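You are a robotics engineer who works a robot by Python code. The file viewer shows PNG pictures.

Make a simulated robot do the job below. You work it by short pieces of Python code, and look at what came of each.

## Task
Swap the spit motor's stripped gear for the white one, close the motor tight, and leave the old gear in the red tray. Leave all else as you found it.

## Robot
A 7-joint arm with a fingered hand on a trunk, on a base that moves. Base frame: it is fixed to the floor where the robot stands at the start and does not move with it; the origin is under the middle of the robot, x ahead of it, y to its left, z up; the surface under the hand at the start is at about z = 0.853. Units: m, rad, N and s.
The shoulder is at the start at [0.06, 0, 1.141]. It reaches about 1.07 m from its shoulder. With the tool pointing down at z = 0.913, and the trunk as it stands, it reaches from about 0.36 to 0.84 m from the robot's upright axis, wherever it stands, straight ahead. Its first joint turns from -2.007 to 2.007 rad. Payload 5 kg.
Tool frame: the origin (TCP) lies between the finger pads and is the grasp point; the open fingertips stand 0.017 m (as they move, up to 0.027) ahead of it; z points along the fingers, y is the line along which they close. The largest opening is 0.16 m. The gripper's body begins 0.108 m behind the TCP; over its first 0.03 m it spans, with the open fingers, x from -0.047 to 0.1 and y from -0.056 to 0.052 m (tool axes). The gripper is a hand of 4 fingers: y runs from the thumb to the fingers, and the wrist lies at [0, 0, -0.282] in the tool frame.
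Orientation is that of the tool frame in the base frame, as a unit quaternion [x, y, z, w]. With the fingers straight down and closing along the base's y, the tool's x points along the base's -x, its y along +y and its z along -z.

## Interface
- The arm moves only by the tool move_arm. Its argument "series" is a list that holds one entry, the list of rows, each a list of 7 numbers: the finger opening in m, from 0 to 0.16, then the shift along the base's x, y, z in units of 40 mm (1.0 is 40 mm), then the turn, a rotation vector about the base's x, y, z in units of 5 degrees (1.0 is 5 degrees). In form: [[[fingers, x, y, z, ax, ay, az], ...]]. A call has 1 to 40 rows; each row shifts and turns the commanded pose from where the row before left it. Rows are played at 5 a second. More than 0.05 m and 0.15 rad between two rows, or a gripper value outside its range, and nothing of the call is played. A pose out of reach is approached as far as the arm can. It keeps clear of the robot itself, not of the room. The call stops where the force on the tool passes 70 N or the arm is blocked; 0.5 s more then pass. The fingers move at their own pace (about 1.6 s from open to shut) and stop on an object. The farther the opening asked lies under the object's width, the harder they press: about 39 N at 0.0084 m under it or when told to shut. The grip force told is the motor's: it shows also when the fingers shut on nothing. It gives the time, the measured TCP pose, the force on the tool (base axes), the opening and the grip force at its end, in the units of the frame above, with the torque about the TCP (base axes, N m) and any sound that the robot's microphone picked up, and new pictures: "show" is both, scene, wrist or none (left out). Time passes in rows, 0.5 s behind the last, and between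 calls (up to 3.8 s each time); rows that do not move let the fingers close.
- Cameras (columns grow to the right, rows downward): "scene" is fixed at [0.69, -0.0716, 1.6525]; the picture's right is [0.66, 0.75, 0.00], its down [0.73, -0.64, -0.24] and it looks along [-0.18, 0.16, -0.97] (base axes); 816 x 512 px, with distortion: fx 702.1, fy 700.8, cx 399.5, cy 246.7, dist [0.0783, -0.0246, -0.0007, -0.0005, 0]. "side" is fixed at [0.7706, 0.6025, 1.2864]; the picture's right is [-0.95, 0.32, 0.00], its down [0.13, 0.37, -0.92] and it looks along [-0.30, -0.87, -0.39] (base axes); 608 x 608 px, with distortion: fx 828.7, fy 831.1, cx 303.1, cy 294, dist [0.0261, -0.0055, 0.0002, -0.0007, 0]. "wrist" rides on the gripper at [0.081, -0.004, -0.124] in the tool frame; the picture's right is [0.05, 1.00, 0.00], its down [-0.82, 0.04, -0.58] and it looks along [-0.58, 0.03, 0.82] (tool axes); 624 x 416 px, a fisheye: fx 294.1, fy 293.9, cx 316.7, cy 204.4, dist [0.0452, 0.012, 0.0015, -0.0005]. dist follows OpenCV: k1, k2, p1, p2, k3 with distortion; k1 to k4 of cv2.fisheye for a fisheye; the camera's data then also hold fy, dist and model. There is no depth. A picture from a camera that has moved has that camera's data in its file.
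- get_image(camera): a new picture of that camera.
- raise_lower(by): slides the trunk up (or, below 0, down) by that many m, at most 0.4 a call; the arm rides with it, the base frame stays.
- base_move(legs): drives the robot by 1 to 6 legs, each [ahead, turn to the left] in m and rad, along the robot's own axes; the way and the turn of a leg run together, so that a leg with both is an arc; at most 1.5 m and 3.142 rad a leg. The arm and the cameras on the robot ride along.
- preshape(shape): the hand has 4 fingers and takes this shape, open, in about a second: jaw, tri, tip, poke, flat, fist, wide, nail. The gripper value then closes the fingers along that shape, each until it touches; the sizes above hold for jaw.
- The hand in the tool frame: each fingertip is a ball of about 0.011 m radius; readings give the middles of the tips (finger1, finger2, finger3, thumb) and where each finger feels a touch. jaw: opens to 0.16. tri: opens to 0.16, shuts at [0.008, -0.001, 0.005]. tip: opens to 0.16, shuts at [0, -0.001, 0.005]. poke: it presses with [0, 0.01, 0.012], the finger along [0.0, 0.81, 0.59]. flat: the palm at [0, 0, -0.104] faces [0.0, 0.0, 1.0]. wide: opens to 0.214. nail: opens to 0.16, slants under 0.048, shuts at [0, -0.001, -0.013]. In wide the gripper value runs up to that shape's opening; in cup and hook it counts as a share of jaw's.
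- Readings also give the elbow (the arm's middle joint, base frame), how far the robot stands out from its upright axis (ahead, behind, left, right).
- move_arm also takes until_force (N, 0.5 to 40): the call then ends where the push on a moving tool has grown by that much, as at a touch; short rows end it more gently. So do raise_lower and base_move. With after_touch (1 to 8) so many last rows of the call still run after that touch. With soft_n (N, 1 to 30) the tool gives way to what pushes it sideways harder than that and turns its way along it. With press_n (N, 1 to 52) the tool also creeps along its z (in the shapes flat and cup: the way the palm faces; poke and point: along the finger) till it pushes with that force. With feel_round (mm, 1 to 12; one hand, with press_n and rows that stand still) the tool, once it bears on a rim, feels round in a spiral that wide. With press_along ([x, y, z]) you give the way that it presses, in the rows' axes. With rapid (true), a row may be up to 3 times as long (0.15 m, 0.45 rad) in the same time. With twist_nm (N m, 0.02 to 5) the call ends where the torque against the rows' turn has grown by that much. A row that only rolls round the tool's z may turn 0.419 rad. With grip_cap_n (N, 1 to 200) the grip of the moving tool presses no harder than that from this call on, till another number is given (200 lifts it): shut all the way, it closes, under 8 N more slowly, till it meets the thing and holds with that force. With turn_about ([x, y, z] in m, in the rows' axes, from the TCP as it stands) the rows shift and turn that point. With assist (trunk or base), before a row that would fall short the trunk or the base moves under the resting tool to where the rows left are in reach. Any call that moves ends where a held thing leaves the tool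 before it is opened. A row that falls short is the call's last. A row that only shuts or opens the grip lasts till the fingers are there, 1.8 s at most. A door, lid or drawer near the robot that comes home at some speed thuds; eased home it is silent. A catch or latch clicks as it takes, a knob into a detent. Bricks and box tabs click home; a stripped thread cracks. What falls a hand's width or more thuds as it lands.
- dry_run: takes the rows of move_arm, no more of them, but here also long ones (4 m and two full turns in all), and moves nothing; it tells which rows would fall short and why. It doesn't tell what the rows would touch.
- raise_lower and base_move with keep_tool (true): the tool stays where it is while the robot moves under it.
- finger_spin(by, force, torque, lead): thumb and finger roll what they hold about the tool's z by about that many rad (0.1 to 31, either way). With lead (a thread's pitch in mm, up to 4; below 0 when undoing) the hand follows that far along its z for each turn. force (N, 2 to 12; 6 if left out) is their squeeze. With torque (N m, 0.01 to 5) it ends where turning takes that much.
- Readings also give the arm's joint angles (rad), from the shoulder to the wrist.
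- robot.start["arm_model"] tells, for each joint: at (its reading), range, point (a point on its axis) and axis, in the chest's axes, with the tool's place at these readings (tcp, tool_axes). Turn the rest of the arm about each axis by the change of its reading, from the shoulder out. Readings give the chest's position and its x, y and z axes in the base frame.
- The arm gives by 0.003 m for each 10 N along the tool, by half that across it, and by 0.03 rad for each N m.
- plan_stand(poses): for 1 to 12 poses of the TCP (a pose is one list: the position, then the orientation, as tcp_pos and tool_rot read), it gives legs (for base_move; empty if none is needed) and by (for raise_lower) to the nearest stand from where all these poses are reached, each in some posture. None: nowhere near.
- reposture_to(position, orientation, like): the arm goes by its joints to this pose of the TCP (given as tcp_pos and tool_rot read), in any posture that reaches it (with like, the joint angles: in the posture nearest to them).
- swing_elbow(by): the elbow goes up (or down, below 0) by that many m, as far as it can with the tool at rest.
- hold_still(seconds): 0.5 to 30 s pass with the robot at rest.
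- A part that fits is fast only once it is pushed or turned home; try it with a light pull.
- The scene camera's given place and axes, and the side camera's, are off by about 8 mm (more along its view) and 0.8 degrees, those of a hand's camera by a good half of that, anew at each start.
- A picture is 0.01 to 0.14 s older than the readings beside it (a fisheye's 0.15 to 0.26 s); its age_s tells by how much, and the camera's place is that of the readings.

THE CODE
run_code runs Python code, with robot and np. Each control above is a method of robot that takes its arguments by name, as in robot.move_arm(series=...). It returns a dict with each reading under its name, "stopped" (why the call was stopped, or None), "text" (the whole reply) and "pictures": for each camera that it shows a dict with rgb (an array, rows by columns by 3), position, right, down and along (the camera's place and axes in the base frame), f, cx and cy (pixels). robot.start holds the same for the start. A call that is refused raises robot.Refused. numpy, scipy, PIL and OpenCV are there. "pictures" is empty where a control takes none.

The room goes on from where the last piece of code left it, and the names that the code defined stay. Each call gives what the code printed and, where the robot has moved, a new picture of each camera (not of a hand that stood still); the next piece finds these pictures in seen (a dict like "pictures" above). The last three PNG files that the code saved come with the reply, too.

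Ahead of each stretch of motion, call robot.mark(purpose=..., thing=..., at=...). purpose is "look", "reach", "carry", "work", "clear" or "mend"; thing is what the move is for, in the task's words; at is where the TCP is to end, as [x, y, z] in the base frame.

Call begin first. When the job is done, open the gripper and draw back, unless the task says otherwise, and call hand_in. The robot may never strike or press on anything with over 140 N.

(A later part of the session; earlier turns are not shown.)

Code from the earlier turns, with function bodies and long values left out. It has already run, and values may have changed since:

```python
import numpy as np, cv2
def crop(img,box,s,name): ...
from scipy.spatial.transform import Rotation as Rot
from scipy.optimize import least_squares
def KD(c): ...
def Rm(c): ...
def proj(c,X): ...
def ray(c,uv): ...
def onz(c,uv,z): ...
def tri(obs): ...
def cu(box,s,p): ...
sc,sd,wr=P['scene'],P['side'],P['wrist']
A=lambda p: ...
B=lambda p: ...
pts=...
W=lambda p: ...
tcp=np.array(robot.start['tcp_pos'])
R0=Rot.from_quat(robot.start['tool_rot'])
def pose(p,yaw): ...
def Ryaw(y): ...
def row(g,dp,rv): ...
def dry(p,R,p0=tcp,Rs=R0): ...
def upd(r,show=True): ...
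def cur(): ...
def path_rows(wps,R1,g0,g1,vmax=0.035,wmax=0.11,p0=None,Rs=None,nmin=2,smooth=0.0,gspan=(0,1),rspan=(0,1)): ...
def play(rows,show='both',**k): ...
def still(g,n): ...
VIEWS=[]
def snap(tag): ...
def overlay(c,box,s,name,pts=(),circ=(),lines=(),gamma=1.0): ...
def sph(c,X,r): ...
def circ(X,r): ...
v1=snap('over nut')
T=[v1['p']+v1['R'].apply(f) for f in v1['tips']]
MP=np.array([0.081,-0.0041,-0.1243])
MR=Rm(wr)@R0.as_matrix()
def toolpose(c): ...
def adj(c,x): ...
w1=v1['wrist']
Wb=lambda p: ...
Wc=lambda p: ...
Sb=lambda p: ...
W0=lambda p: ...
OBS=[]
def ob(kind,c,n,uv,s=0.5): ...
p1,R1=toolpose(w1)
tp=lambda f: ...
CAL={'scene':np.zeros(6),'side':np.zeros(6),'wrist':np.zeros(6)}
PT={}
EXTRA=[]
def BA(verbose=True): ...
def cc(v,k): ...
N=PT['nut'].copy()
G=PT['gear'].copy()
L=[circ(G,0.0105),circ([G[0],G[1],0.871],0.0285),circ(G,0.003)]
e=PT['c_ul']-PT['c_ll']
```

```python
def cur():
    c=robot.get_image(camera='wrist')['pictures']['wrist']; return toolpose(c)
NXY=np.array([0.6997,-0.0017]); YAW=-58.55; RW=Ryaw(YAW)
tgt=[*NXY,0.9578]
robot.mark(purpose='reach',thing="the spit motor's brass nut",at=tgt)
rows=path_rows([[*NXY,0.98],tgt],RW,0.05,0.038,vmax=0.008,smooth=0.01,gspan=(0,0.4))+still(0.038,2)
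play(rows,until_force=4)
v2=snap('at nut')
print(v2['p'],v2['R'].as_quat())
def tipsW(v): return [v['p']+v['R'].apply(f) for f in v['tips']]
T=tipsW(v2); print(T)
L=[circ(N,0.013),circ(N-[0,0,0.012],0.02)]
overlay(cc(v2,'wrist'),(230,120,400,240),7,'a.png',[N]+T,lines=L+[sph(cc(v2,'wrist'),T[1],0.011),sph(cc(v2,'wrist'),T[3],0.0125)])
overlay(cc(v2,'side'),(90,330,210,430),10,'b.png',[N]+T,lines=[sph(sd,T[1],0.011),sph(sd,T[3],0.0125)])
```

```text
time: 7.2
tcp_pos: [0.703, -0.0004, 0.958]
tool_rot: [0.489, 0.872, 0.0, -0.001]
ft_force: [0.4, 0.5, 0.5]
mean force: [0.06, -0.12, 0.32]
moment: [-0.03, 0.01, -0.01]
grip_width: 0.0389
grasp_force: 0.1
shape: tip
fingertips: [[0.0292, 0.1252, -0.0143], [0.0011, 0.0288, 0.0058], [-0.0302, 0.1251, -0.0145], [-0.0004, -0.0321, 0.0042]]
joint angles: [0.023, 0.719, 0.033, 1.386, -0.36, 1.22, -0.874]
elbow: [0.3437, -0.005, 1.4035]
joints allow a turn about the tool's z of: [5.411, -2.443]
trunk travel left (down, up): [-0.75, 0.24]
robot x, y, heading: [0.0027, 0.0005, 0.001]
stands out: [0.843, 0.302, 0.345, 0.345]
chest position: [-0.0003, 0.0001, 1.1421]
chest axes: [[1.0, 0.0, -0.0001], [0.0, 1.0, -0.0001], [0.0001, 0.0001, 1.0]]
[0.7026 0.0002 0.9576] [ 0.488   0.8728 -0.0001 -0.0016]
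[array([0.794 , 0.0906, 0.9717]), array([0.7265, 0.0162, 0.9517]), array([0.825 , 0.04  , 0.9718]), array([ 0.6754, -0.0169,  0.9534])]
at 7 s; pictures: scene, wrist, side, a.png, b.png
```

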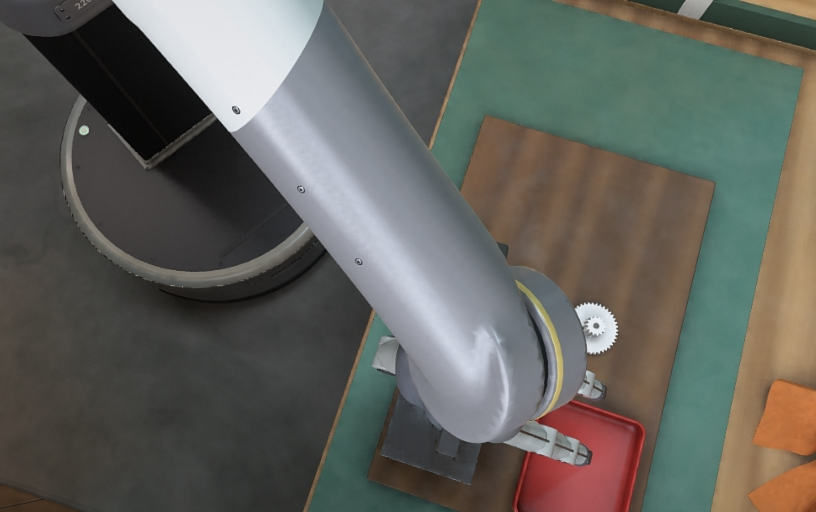

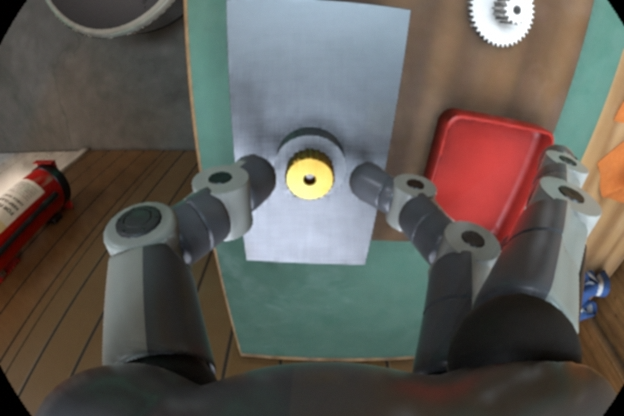

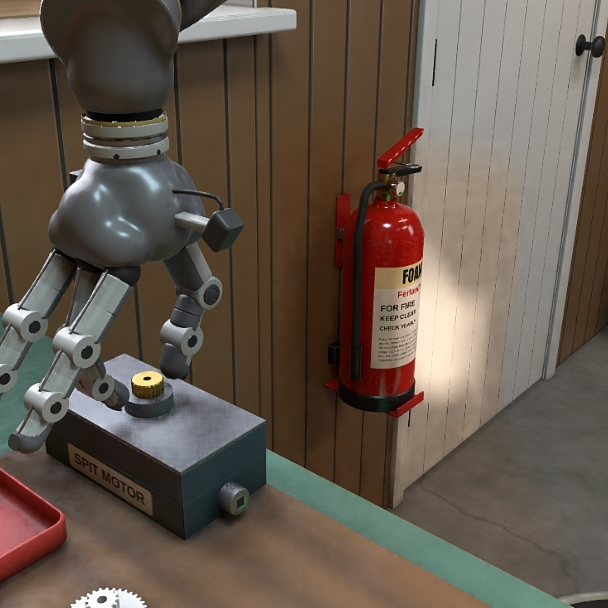

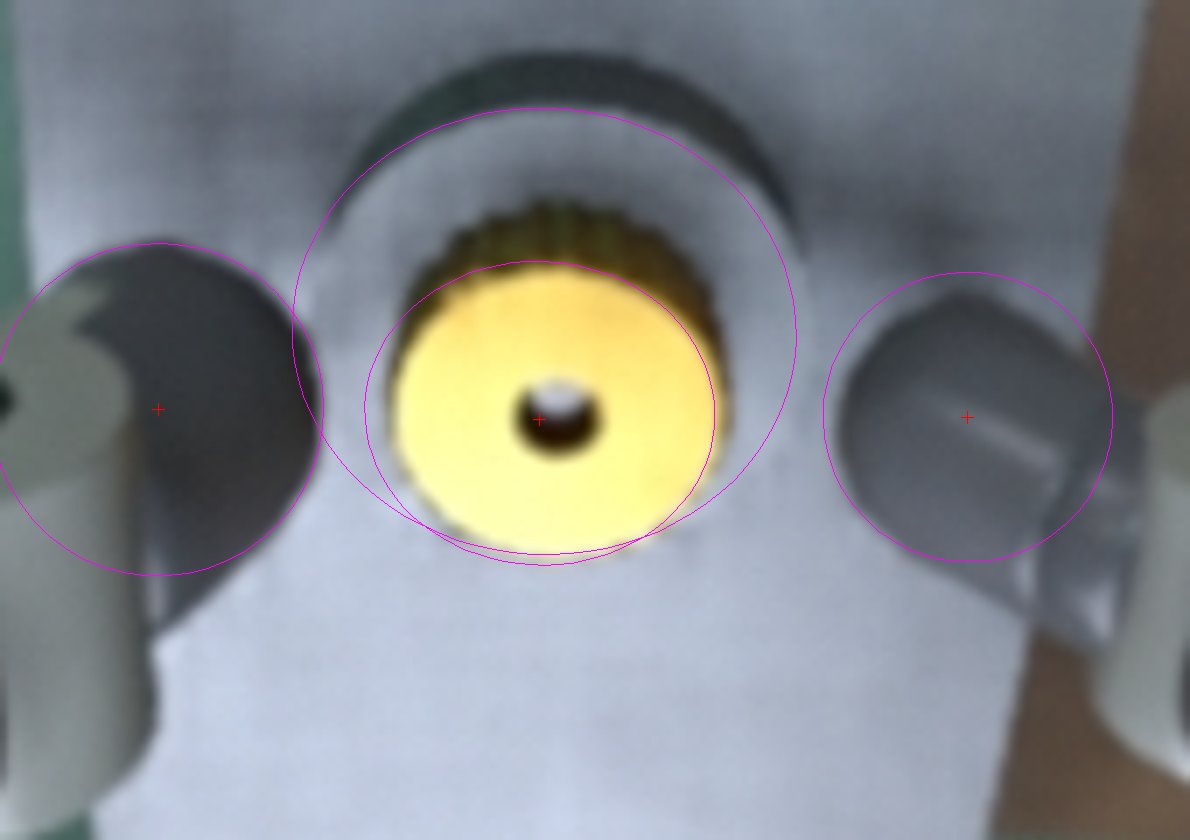

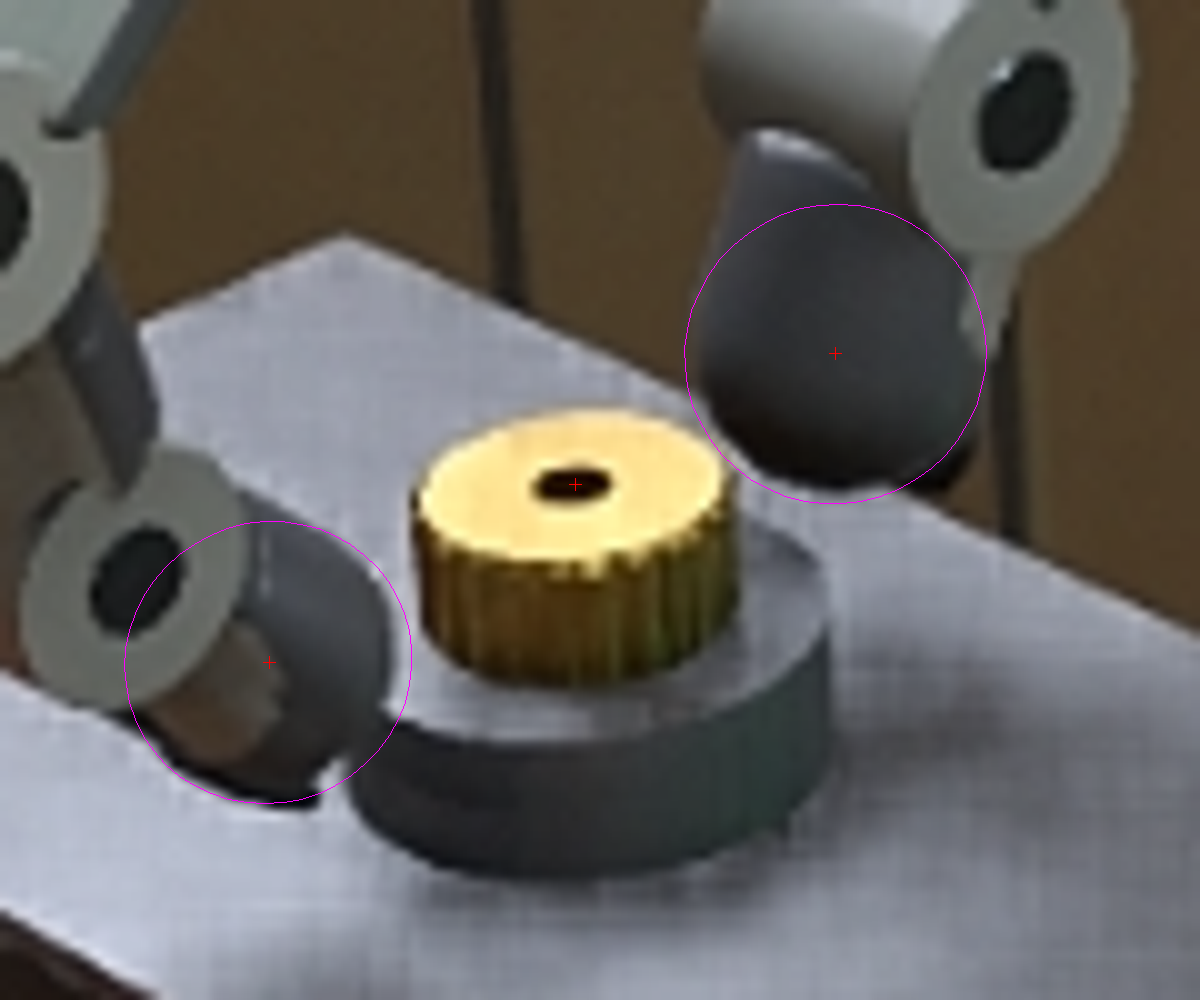

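```python
upd(robot.hold_still(seconds=0.5))
v2b=snap('at nut settled')
print(v2b['p'],v2b['R'].as_quat())
def blob(c,box,fn):
    x0,y0,x1,y1=box; m=fn(c['rgb'][y0:y1,x0:x1].astype(float)); return m
def nut_center(c,guess,z):
    # ellipse of the bright top face
    uv=proj(c,guess)[0]; x0,y0=int(uv[0]-40),int(uv[1]-40); s=6
    a=cv2.resize(c['rgb'][y0:y0+80,x0:x0+80],None,fx=s,fy=s,interpolation=cv2.INTER_CUBIC).astype(float)
    y=(a[...,0]+a[...,1])/2; ref=np.percentile(y[(a[...,0]-a[...,2]>40)],70)
    m=((a[...,0]-a[...,2]>25)&(y>0.72*ref)).astype(np.uint8)
    cs,_=cv2.findContours(m,cv2.RETR_EXTERNAL,cv2.CHAIN_APPROX_NONE); k=max(cs,key=cv2.contourArea).reshape(-1,2)
    U=np.c_[x0+(k[:,0]+.5)/s-.5,y0+(k[:,1]+.5)/s-.5]
    d=ray(c,U); X=c['position']+d*((z-c['position'][2])/d[:,2])[:,None]
    r=least_squares(lambda q:np.hypot(X[:,0]-q[0],X[:,1]-q[1])-q[2],[guess[0],guess[1],0.013],loss='soft_l1',f_scale=0.0003)
    return r.x
for v in (v1,v2,v2b):
    q=nut_center(cc(v,'wrist'),N,N[2]); print(v['tag'],q,'in tool',v['R'].inv().apply(np.r_[q[:2],N[2]]-v['p']))
T=tipsW(v2b)
overlay(cc(v2b,'wrist'),(230,120,400,240),7,'a.png',[N]+T,lines=L+[sph(cc(v2b,'wrist'),T[1],0.011),sph(cc(v2b,'wrist'),T[3],0.0125)])
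```

```text
time: 7.8
tcp_pos: [0.703, -0.0004, 0.9581]
tool_rot: [0.488, 0.873, 0.0, -0.001]
ft_force: [0.0, 0.2, 0.5]
mean force: [-0.1, -0.44, 0.22]
moment: [-0.03, -0.02, -0.01]
grip_width: 0.0389
grasp_force: 0.1
shape: tip
fingertips: [[0.0292, 0.1252, -0.0143], [0.0011, 0.0288, 0.0058], [-0.0302, 0.1251, -0.0145], [-0.0004, -0.0321, 0.0042]]
joint angles: [0.023, 0.717, 0.033, 1.386, -0.36, 1.22, -0.874]
elbow: [0.3437, -0.005, 1.4035]
trunk travel left (down, up): [-0.75, 0.24]
robot x, y, heading: [0.0027, 0.0005, 0.001]
stands out: [0.843, 0.302, 0.345, 0.345]
chest position: [-0.0003, 0.0001, 1.1421]
chest axes: [[1.0, 0.0, -0.0001], [0.0, 1.0, -0.0001], [0.0001, 0.0001, 1.0]]
[0.7025 0.0001 0.9577] [ 0.4879  0.8729 -0.0001 -0.0015]
over nut [ 0.6997 -0.0023  0.0122] in tool [0.0049 0.0065 0.0515]
at nut [ 0.7007 -0.001   0.0121] in tool [-0.0001 -0.0022  0.0042]
at nut settled [ 0.7006 -0.001   0.0121] in tool [ 0.     -0.0022  0.0043]
at 8 s; pictures: scene, wrist, side, a.png
```

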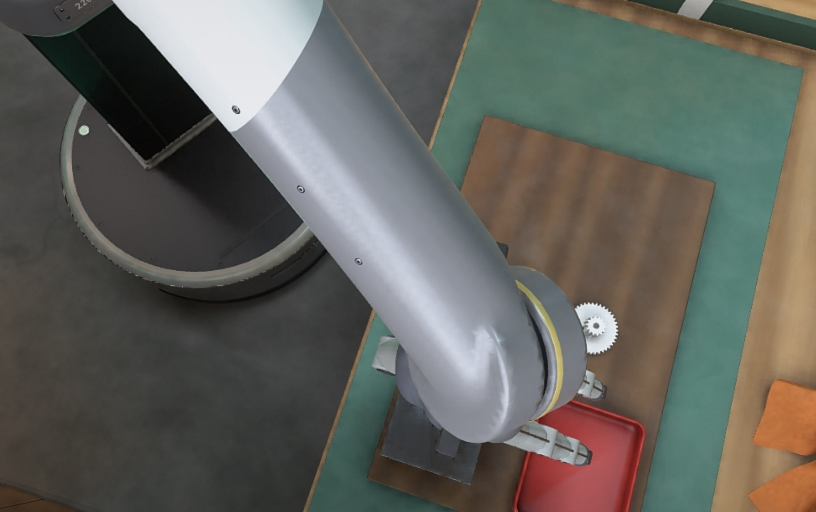

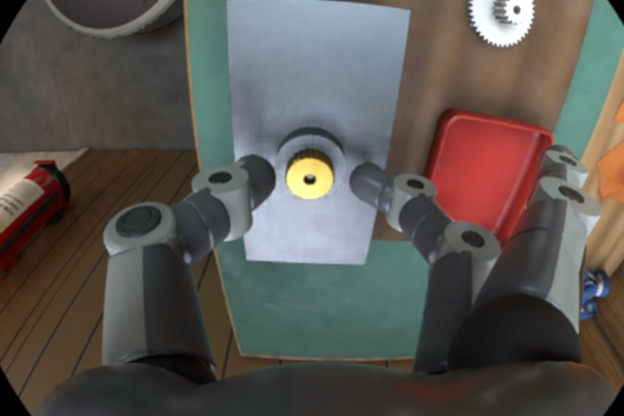

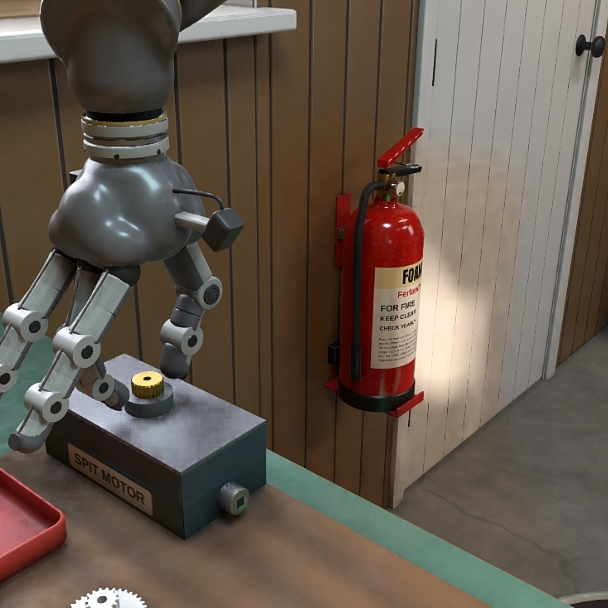

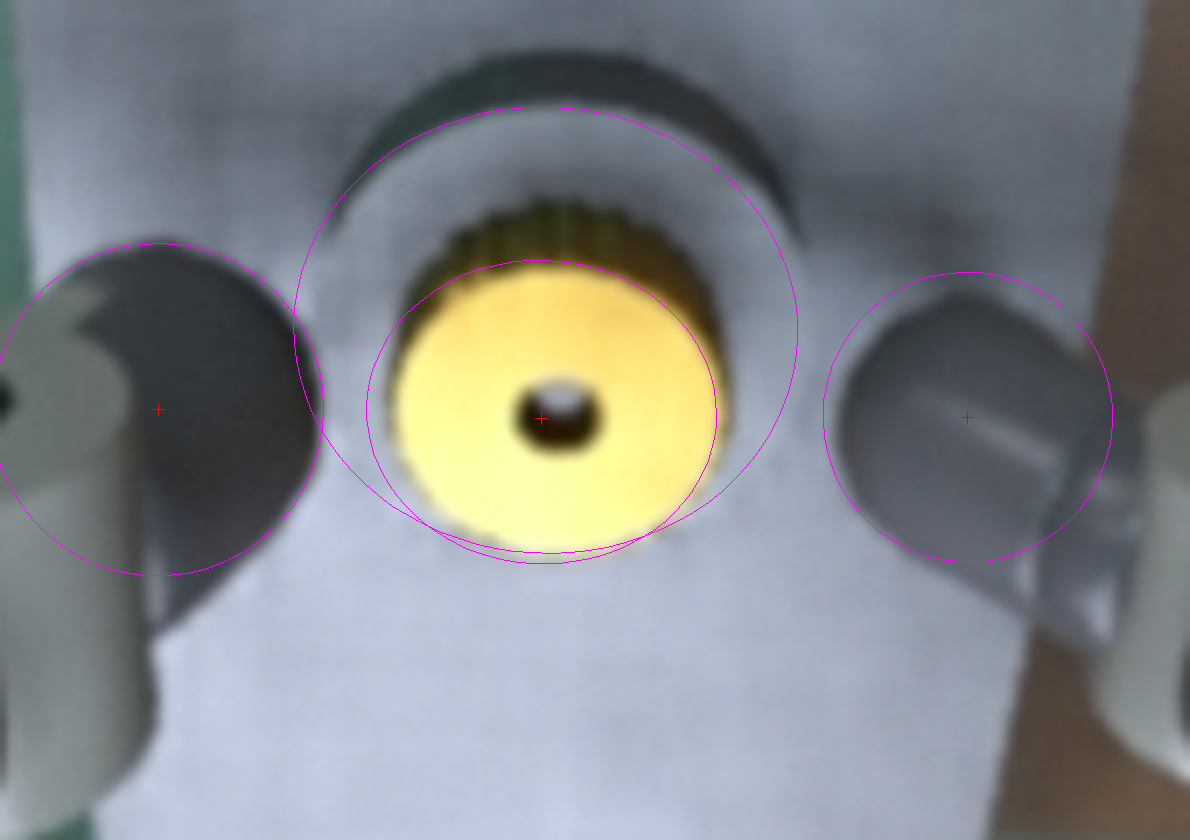

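```python
p,R=cur(); d=R.apply([0,-0.0018,0])
robot.mark(purpose='reach',thing="the spit motor's brass nut",at=list(p+d))
play([row(0.034,d,[0,0,0]),row(0.0,[0,0,0],[0,0,0])]+still(0.0,3),grip_cap_n=6)
def look(tag,pts=(),lines=(),wbox=(230,120,400,240),sbox=(90,330,210,430),ws=7,ss=10):
    v=snap(tag); T=tipsW(v); print(tag,v['p'],v['R'].as_quat())
    overlay(cc(v,'wrist'),wbox,ws,'a.png',list(pts),lines=list(lines))
    overlay(cc(v,'side'),sbox,ss,'b.png',list(pts),lines=list(lines))
    return v
v3=look('pinch nut')
q=nut_center(cc(v3,'wrist'),N,N[2]); print(q,'in tool',v3['R'].inv().apply(np.r_[q[:2],N[2]]-v3['p']))
```

```text
time: 10.0
tcp_pos: [0.7007, -0.002, 0.9585]
tool_rot: [0.489, 0.872, 0.001, 0.0]
ft_force: [1.4, 0.2, -0.3]
mean force: [0.88, 0.65, -0.34]
moment: [0.05, -0.06, 0.0]
grip_width: 0.0234
grasp_force: 6.1
shape: tip
fingertips: [[0.0305, 0.1001, 0.0023], [-0.0007, 0.0215, 0.0059], [-0.0302, 0.1001, 0.0021], [0.0002, -0.0243, 0.004]]
touch: [-, [0.0001, 0.0167, 0.0131], -, [0.0003, -0.0134, 0.0051]]
joint angles: [0.026, 0.712, 0.033, 1.398, -0.356, 1.213, -0.873]
elbow: [0.3422, -0.0068, 1.4087]
joints allow a turn about the tool's z of: [5.411, -2.443]
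trunk travel left (down, up): [-0.75, 0.24]
robot x, y, heading: [0.0027, 0.0005, 0.001]
stands out: [0.819, 0.302, 0.345, 0.345]
chest position: [-0.0002, 0.0001, 1.1421]
chest axes: [[1.0, 0.0001, -0.0002], [-0.0001, 1.0, -0.0001], [0.0002, 0.0001, 1.0]]
pinch nut [ 0.6994 -0.0027  0.958 ] [0.4882 0.8727 0.0006 0.0001]
[ 0.6995 -0.0032  0.0121] in tool [-0.0005 -0.0002  0.0046]
at 10 s; pictures: scene, wrist, side, a.png, b.png
```

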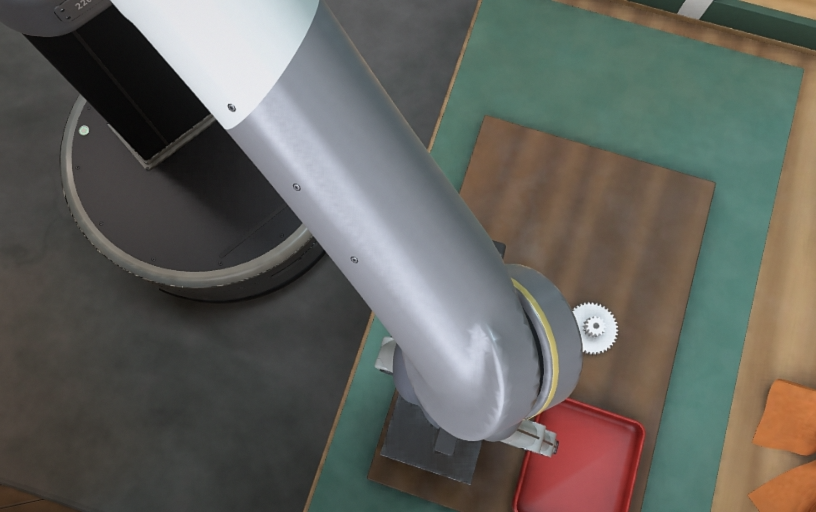

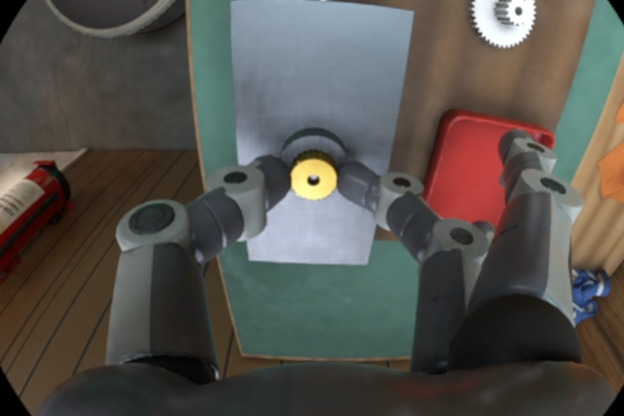

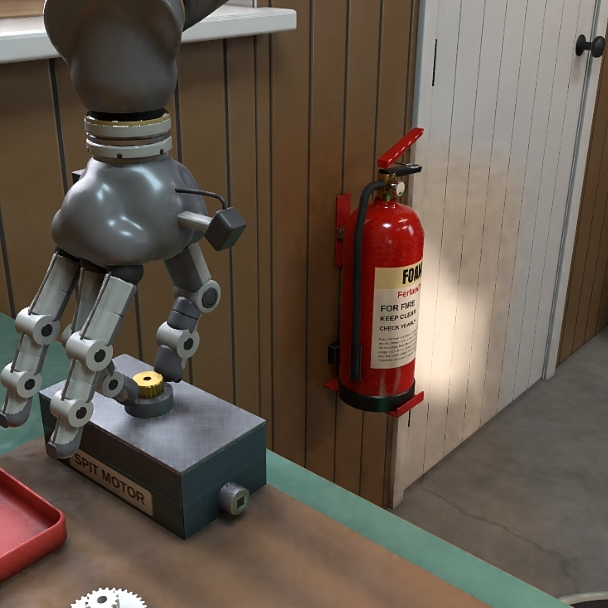

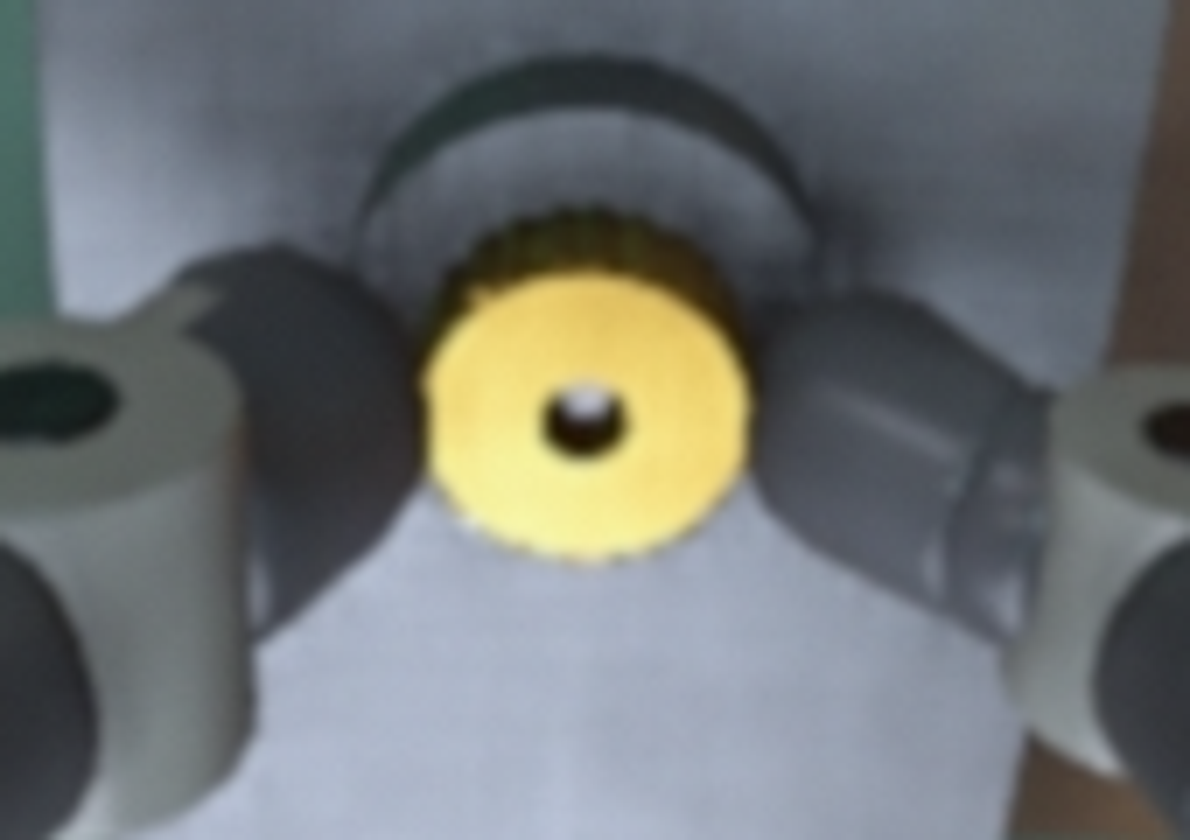

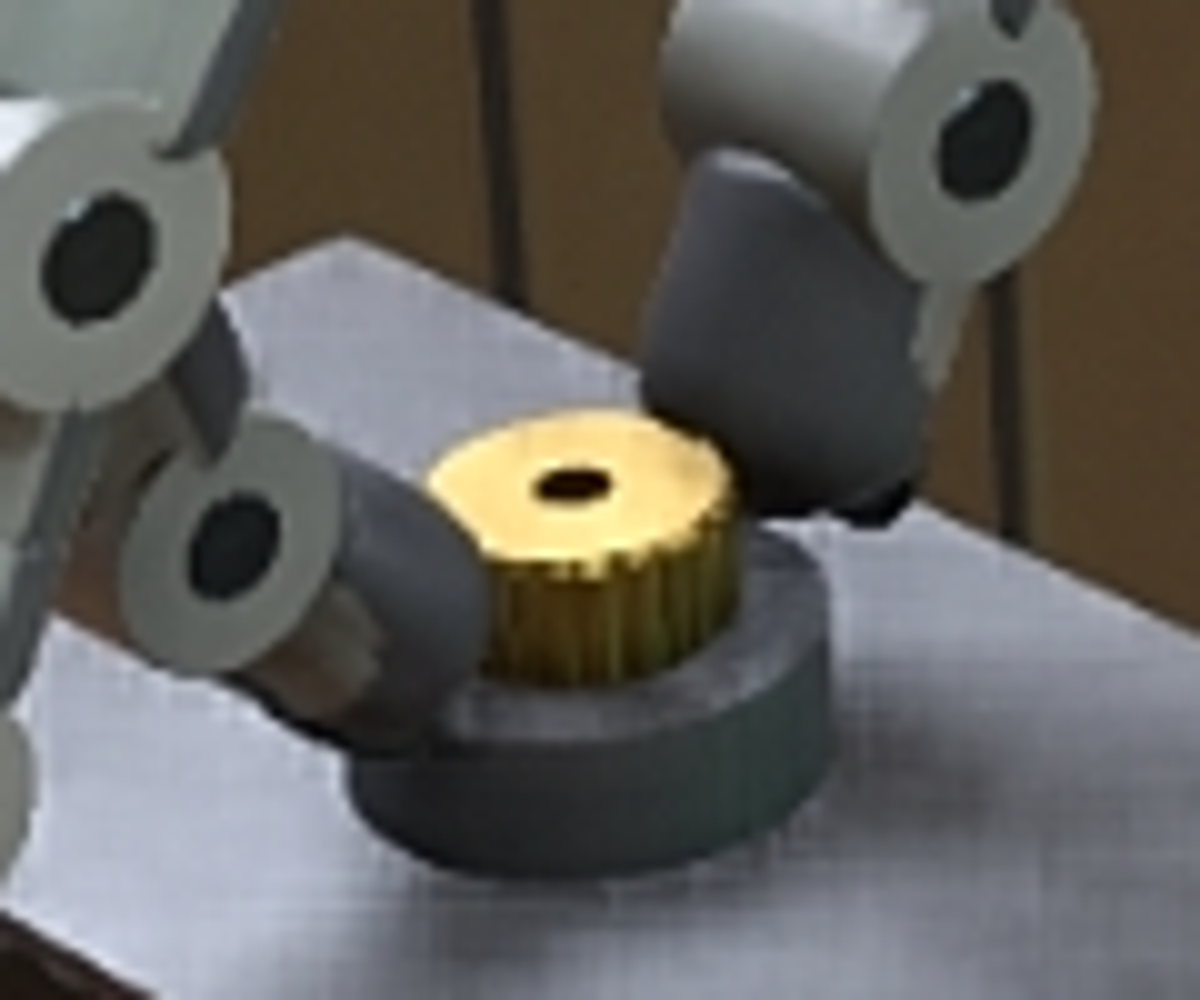

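```python
p,R=cur()
robot.mark(purpose='work',thing="the spit motor's brass nut",at=list(p+[0,0,0.0005]))
upd(robot.finger_spin(by=-6.28,force=10,lead=-0.5))
v4=look('spin1',pts=[N],lines=[circ(N,0.0125)])
```

```text
time: 52.1
tcp_pos: [0.7007, -0.0002, 0.9598]
tool_rot: [0.498, 0.867, 0.019, 0.013]
ft_force: [0.3, 0.3, -1.1]
mean force: [0.23, -0.22, 0.01]
moment: [0.04, -0.02, -0.01]
grip_width: 0.0317
grasp_force: 0.1
shape: tip
fingertips: [[0.0304, 0.1218, -0.0126], [-0.0002, 0.0256, 0.0067], [-0.0299, 0.1237, -0.0132], [0.0003, -0.0291, 0.0045]]
joint angles: [0.052, 0.682, 0.063, 1.447, -0.335, 1.136, -0.827]
elbow: [0.3365, -0.013, 1.4169]
trunk travel left (down, up): [-0.75, 0.24]
robot x, y, heading: [0.0027, 0.0005, 0.001]
stands out: [0.84, 0.302, 0.345, 0.345]
chest position: [-0.0003, 0.0001, 1.1421]
chest axes: [[1.0, 0.0, -0.0001], [0.0, 1.0, -0.0001], [0.0001, 0.0001, 1.0]]
fingers rolled: -6.283
strokes: 5
spin1 [ 0.6998 -0.0017  0.9584] [0.4978 0.867  0.0177 0.0142]
at 52 s; pictures: scene, wrist, side, a.png, b.png
```

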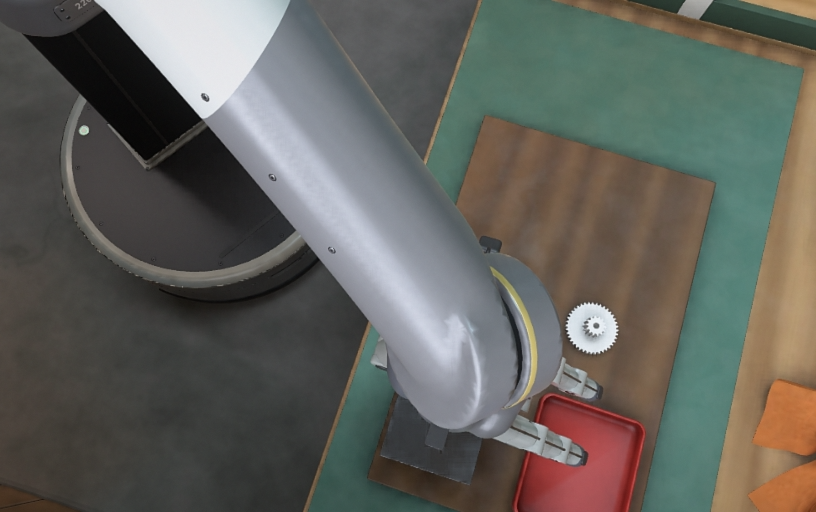

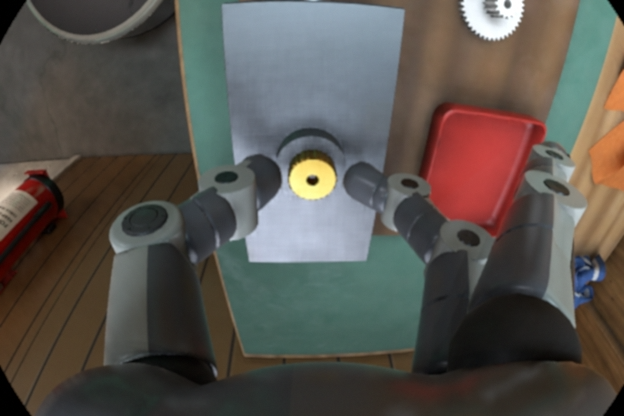

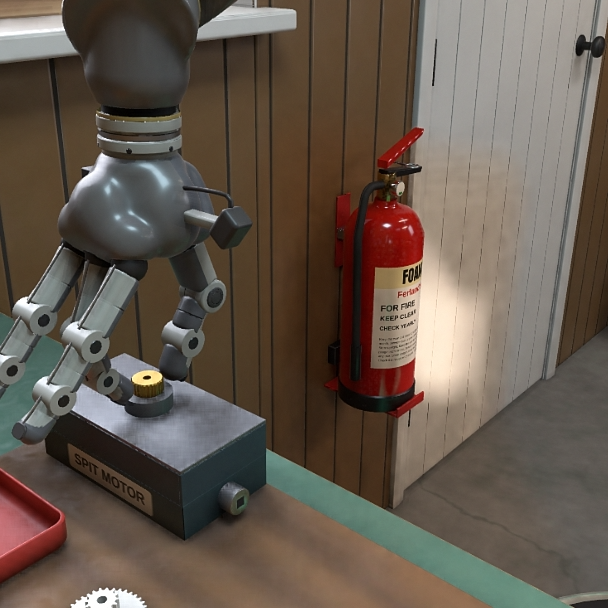

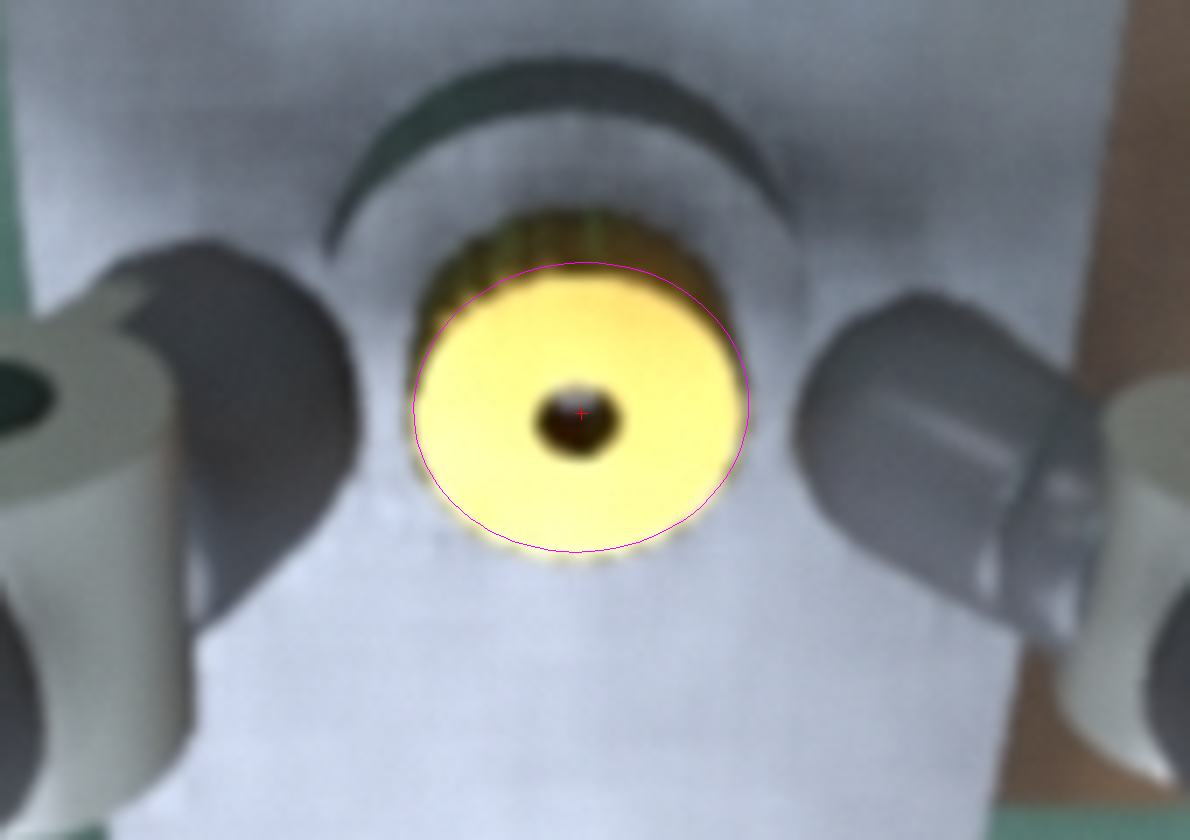

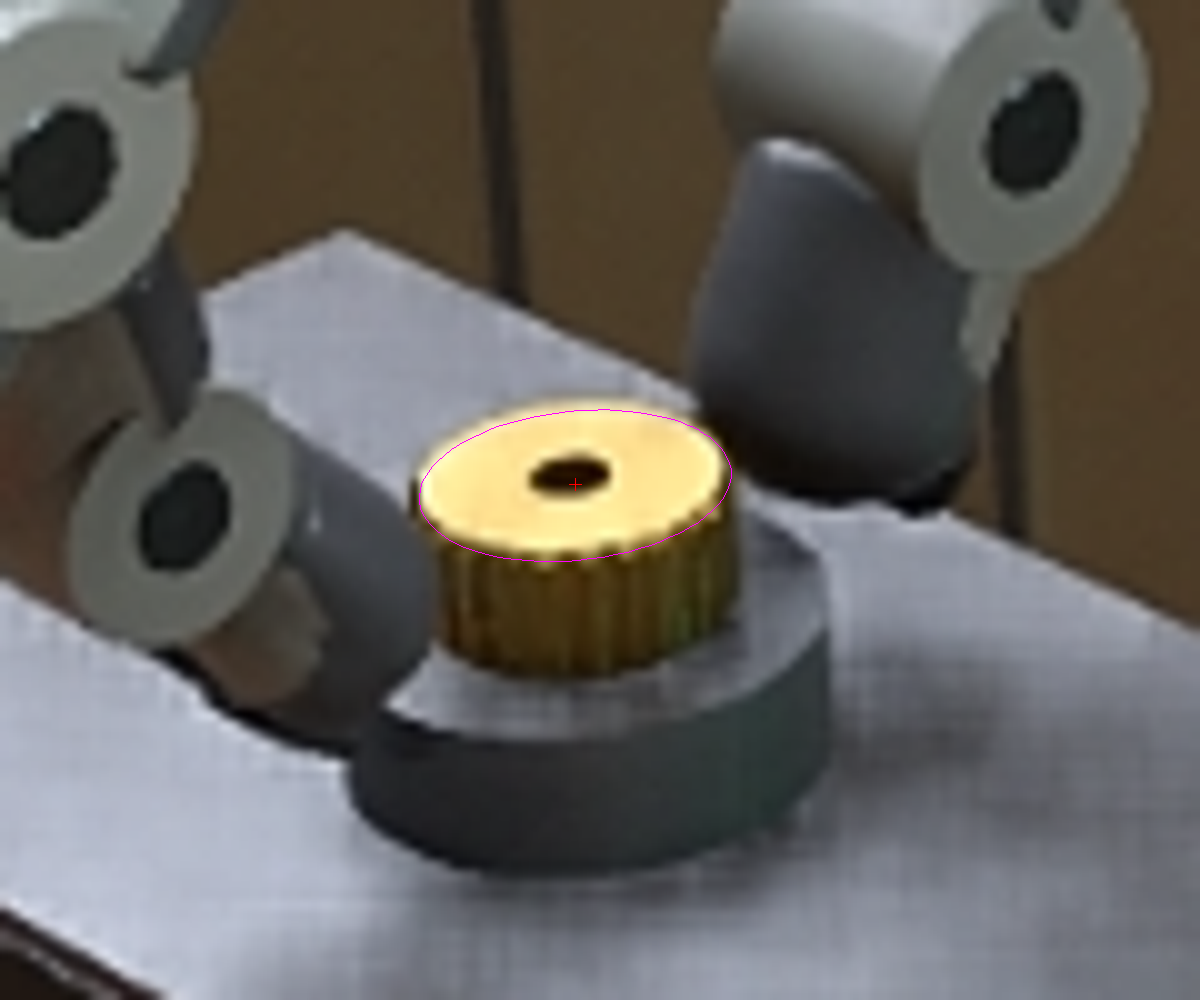

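```python
def tilt(R): return np.degrees((R*RW.inv()).as_rotvec())
print(tilt(v4['R']))
p,R=cur(); rv=(RW*R.inv()).as_rotvec()
robot.mark(purpose='work',thing="the spit motor's brass nut",at=[p[0],p[1],p[2]+0.0015])
play([row(0.0317,[0,0,0],rv/2)]*2,show='none')
upd(robot.finger_spin(by=-12.56,force=6,lead=-0.7))
v5=look('spin2',pts=[N],lines=[circ(N,0.0125)]); print(tilt(v5['R']))
```

```text
[ 0.9748 -2.4118 -1.1697]
time: 52.9
tcp_pos: [0.7011, -0.0003, 0.9602]
tool_rot: [0.49, 0.872, 0.001, 0.001]
ft_force: [-0.4, 0.1, -0.2]
moment: [-0.03, 0.02, 0.0]
grip_width: 0.0318
grasp_force: 0.1
shape: tip
fingertips: [[0.0304, 0.1218, -0.0126], [-0.0002, 0.0256, 0.0067], [-0.0307, 0.1222, -0.0125], [0.0003, -0.0291, 0.0045]]
joint angles: [0.037, 0.71, 0.054, 1.396, -0.377, 1.216, -0.855]
elbow: [0.3409, -0.0094, 1.4083]
joints allow a turn about the tool's z of: [5.411, -2.443]
trunk travel left (down, up): [-0.75, 0.24]
robot x, y, heading: [0.0027, 0.0005, 0.001]
stands out: [0.84, 0.302, 0.345, 0.345]
chest position: [-0.0001, 0.0, 1.1421]
chest axes: [[1.0, 0.0, -0.0002], [0.0, 1.0, 0.0], [0.0002, 0.0, 1.0]]
time: 114.2
tcp_pos: [0.7012, 0.0004, 0.9629]
tool_rot: [0.487, 0.873, 0.0, -0.008]
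ft_force: [-0.1, 0.4, -0.8]
mean force: [0.32, 0.47, 4.62]
moment: [-0.02, 0.0, -0.02]
grip_width: 0.0318
grasp_force: 0.1
shape: tip
fingertips: [[0.0302, 0.1233, -0.0134], [0.0003, 0.0271, 0.0062], [-0.0299, 0.1232, -0.0136], [0.0005, -0.0294, 0.005]]
joint angles: [0.051, 0.717, 0.075, 1.379, -0.394, 1.248, -0.871]
elbow: [0.3457, -0.0118, 1.4108]
trunk travel left (down, up): [-0.75, 0.24]
robot x, y, heading: [0.0027, 0.0005, 0.001]
stands out: [0.839, 0.302, 0.345, 0.345]
chest position: [-0.0003, 0.0001, 1.1421]
chest axes: [[1.0, 0.0, -0.0001], [0.0, 1.0, -0.0001], [0.0001, 0.0001, 1.0]]
fingers rolled: -12.566
strokes: 6
spin2 [ 0.6997 -0.      0.9629] [ 0.4855  0.8742 -0.0009 -0.0066]
[0.275  0.7077 0.4552]
at 114 s; pictures: scene, wrist, side, a.png, b.png
```

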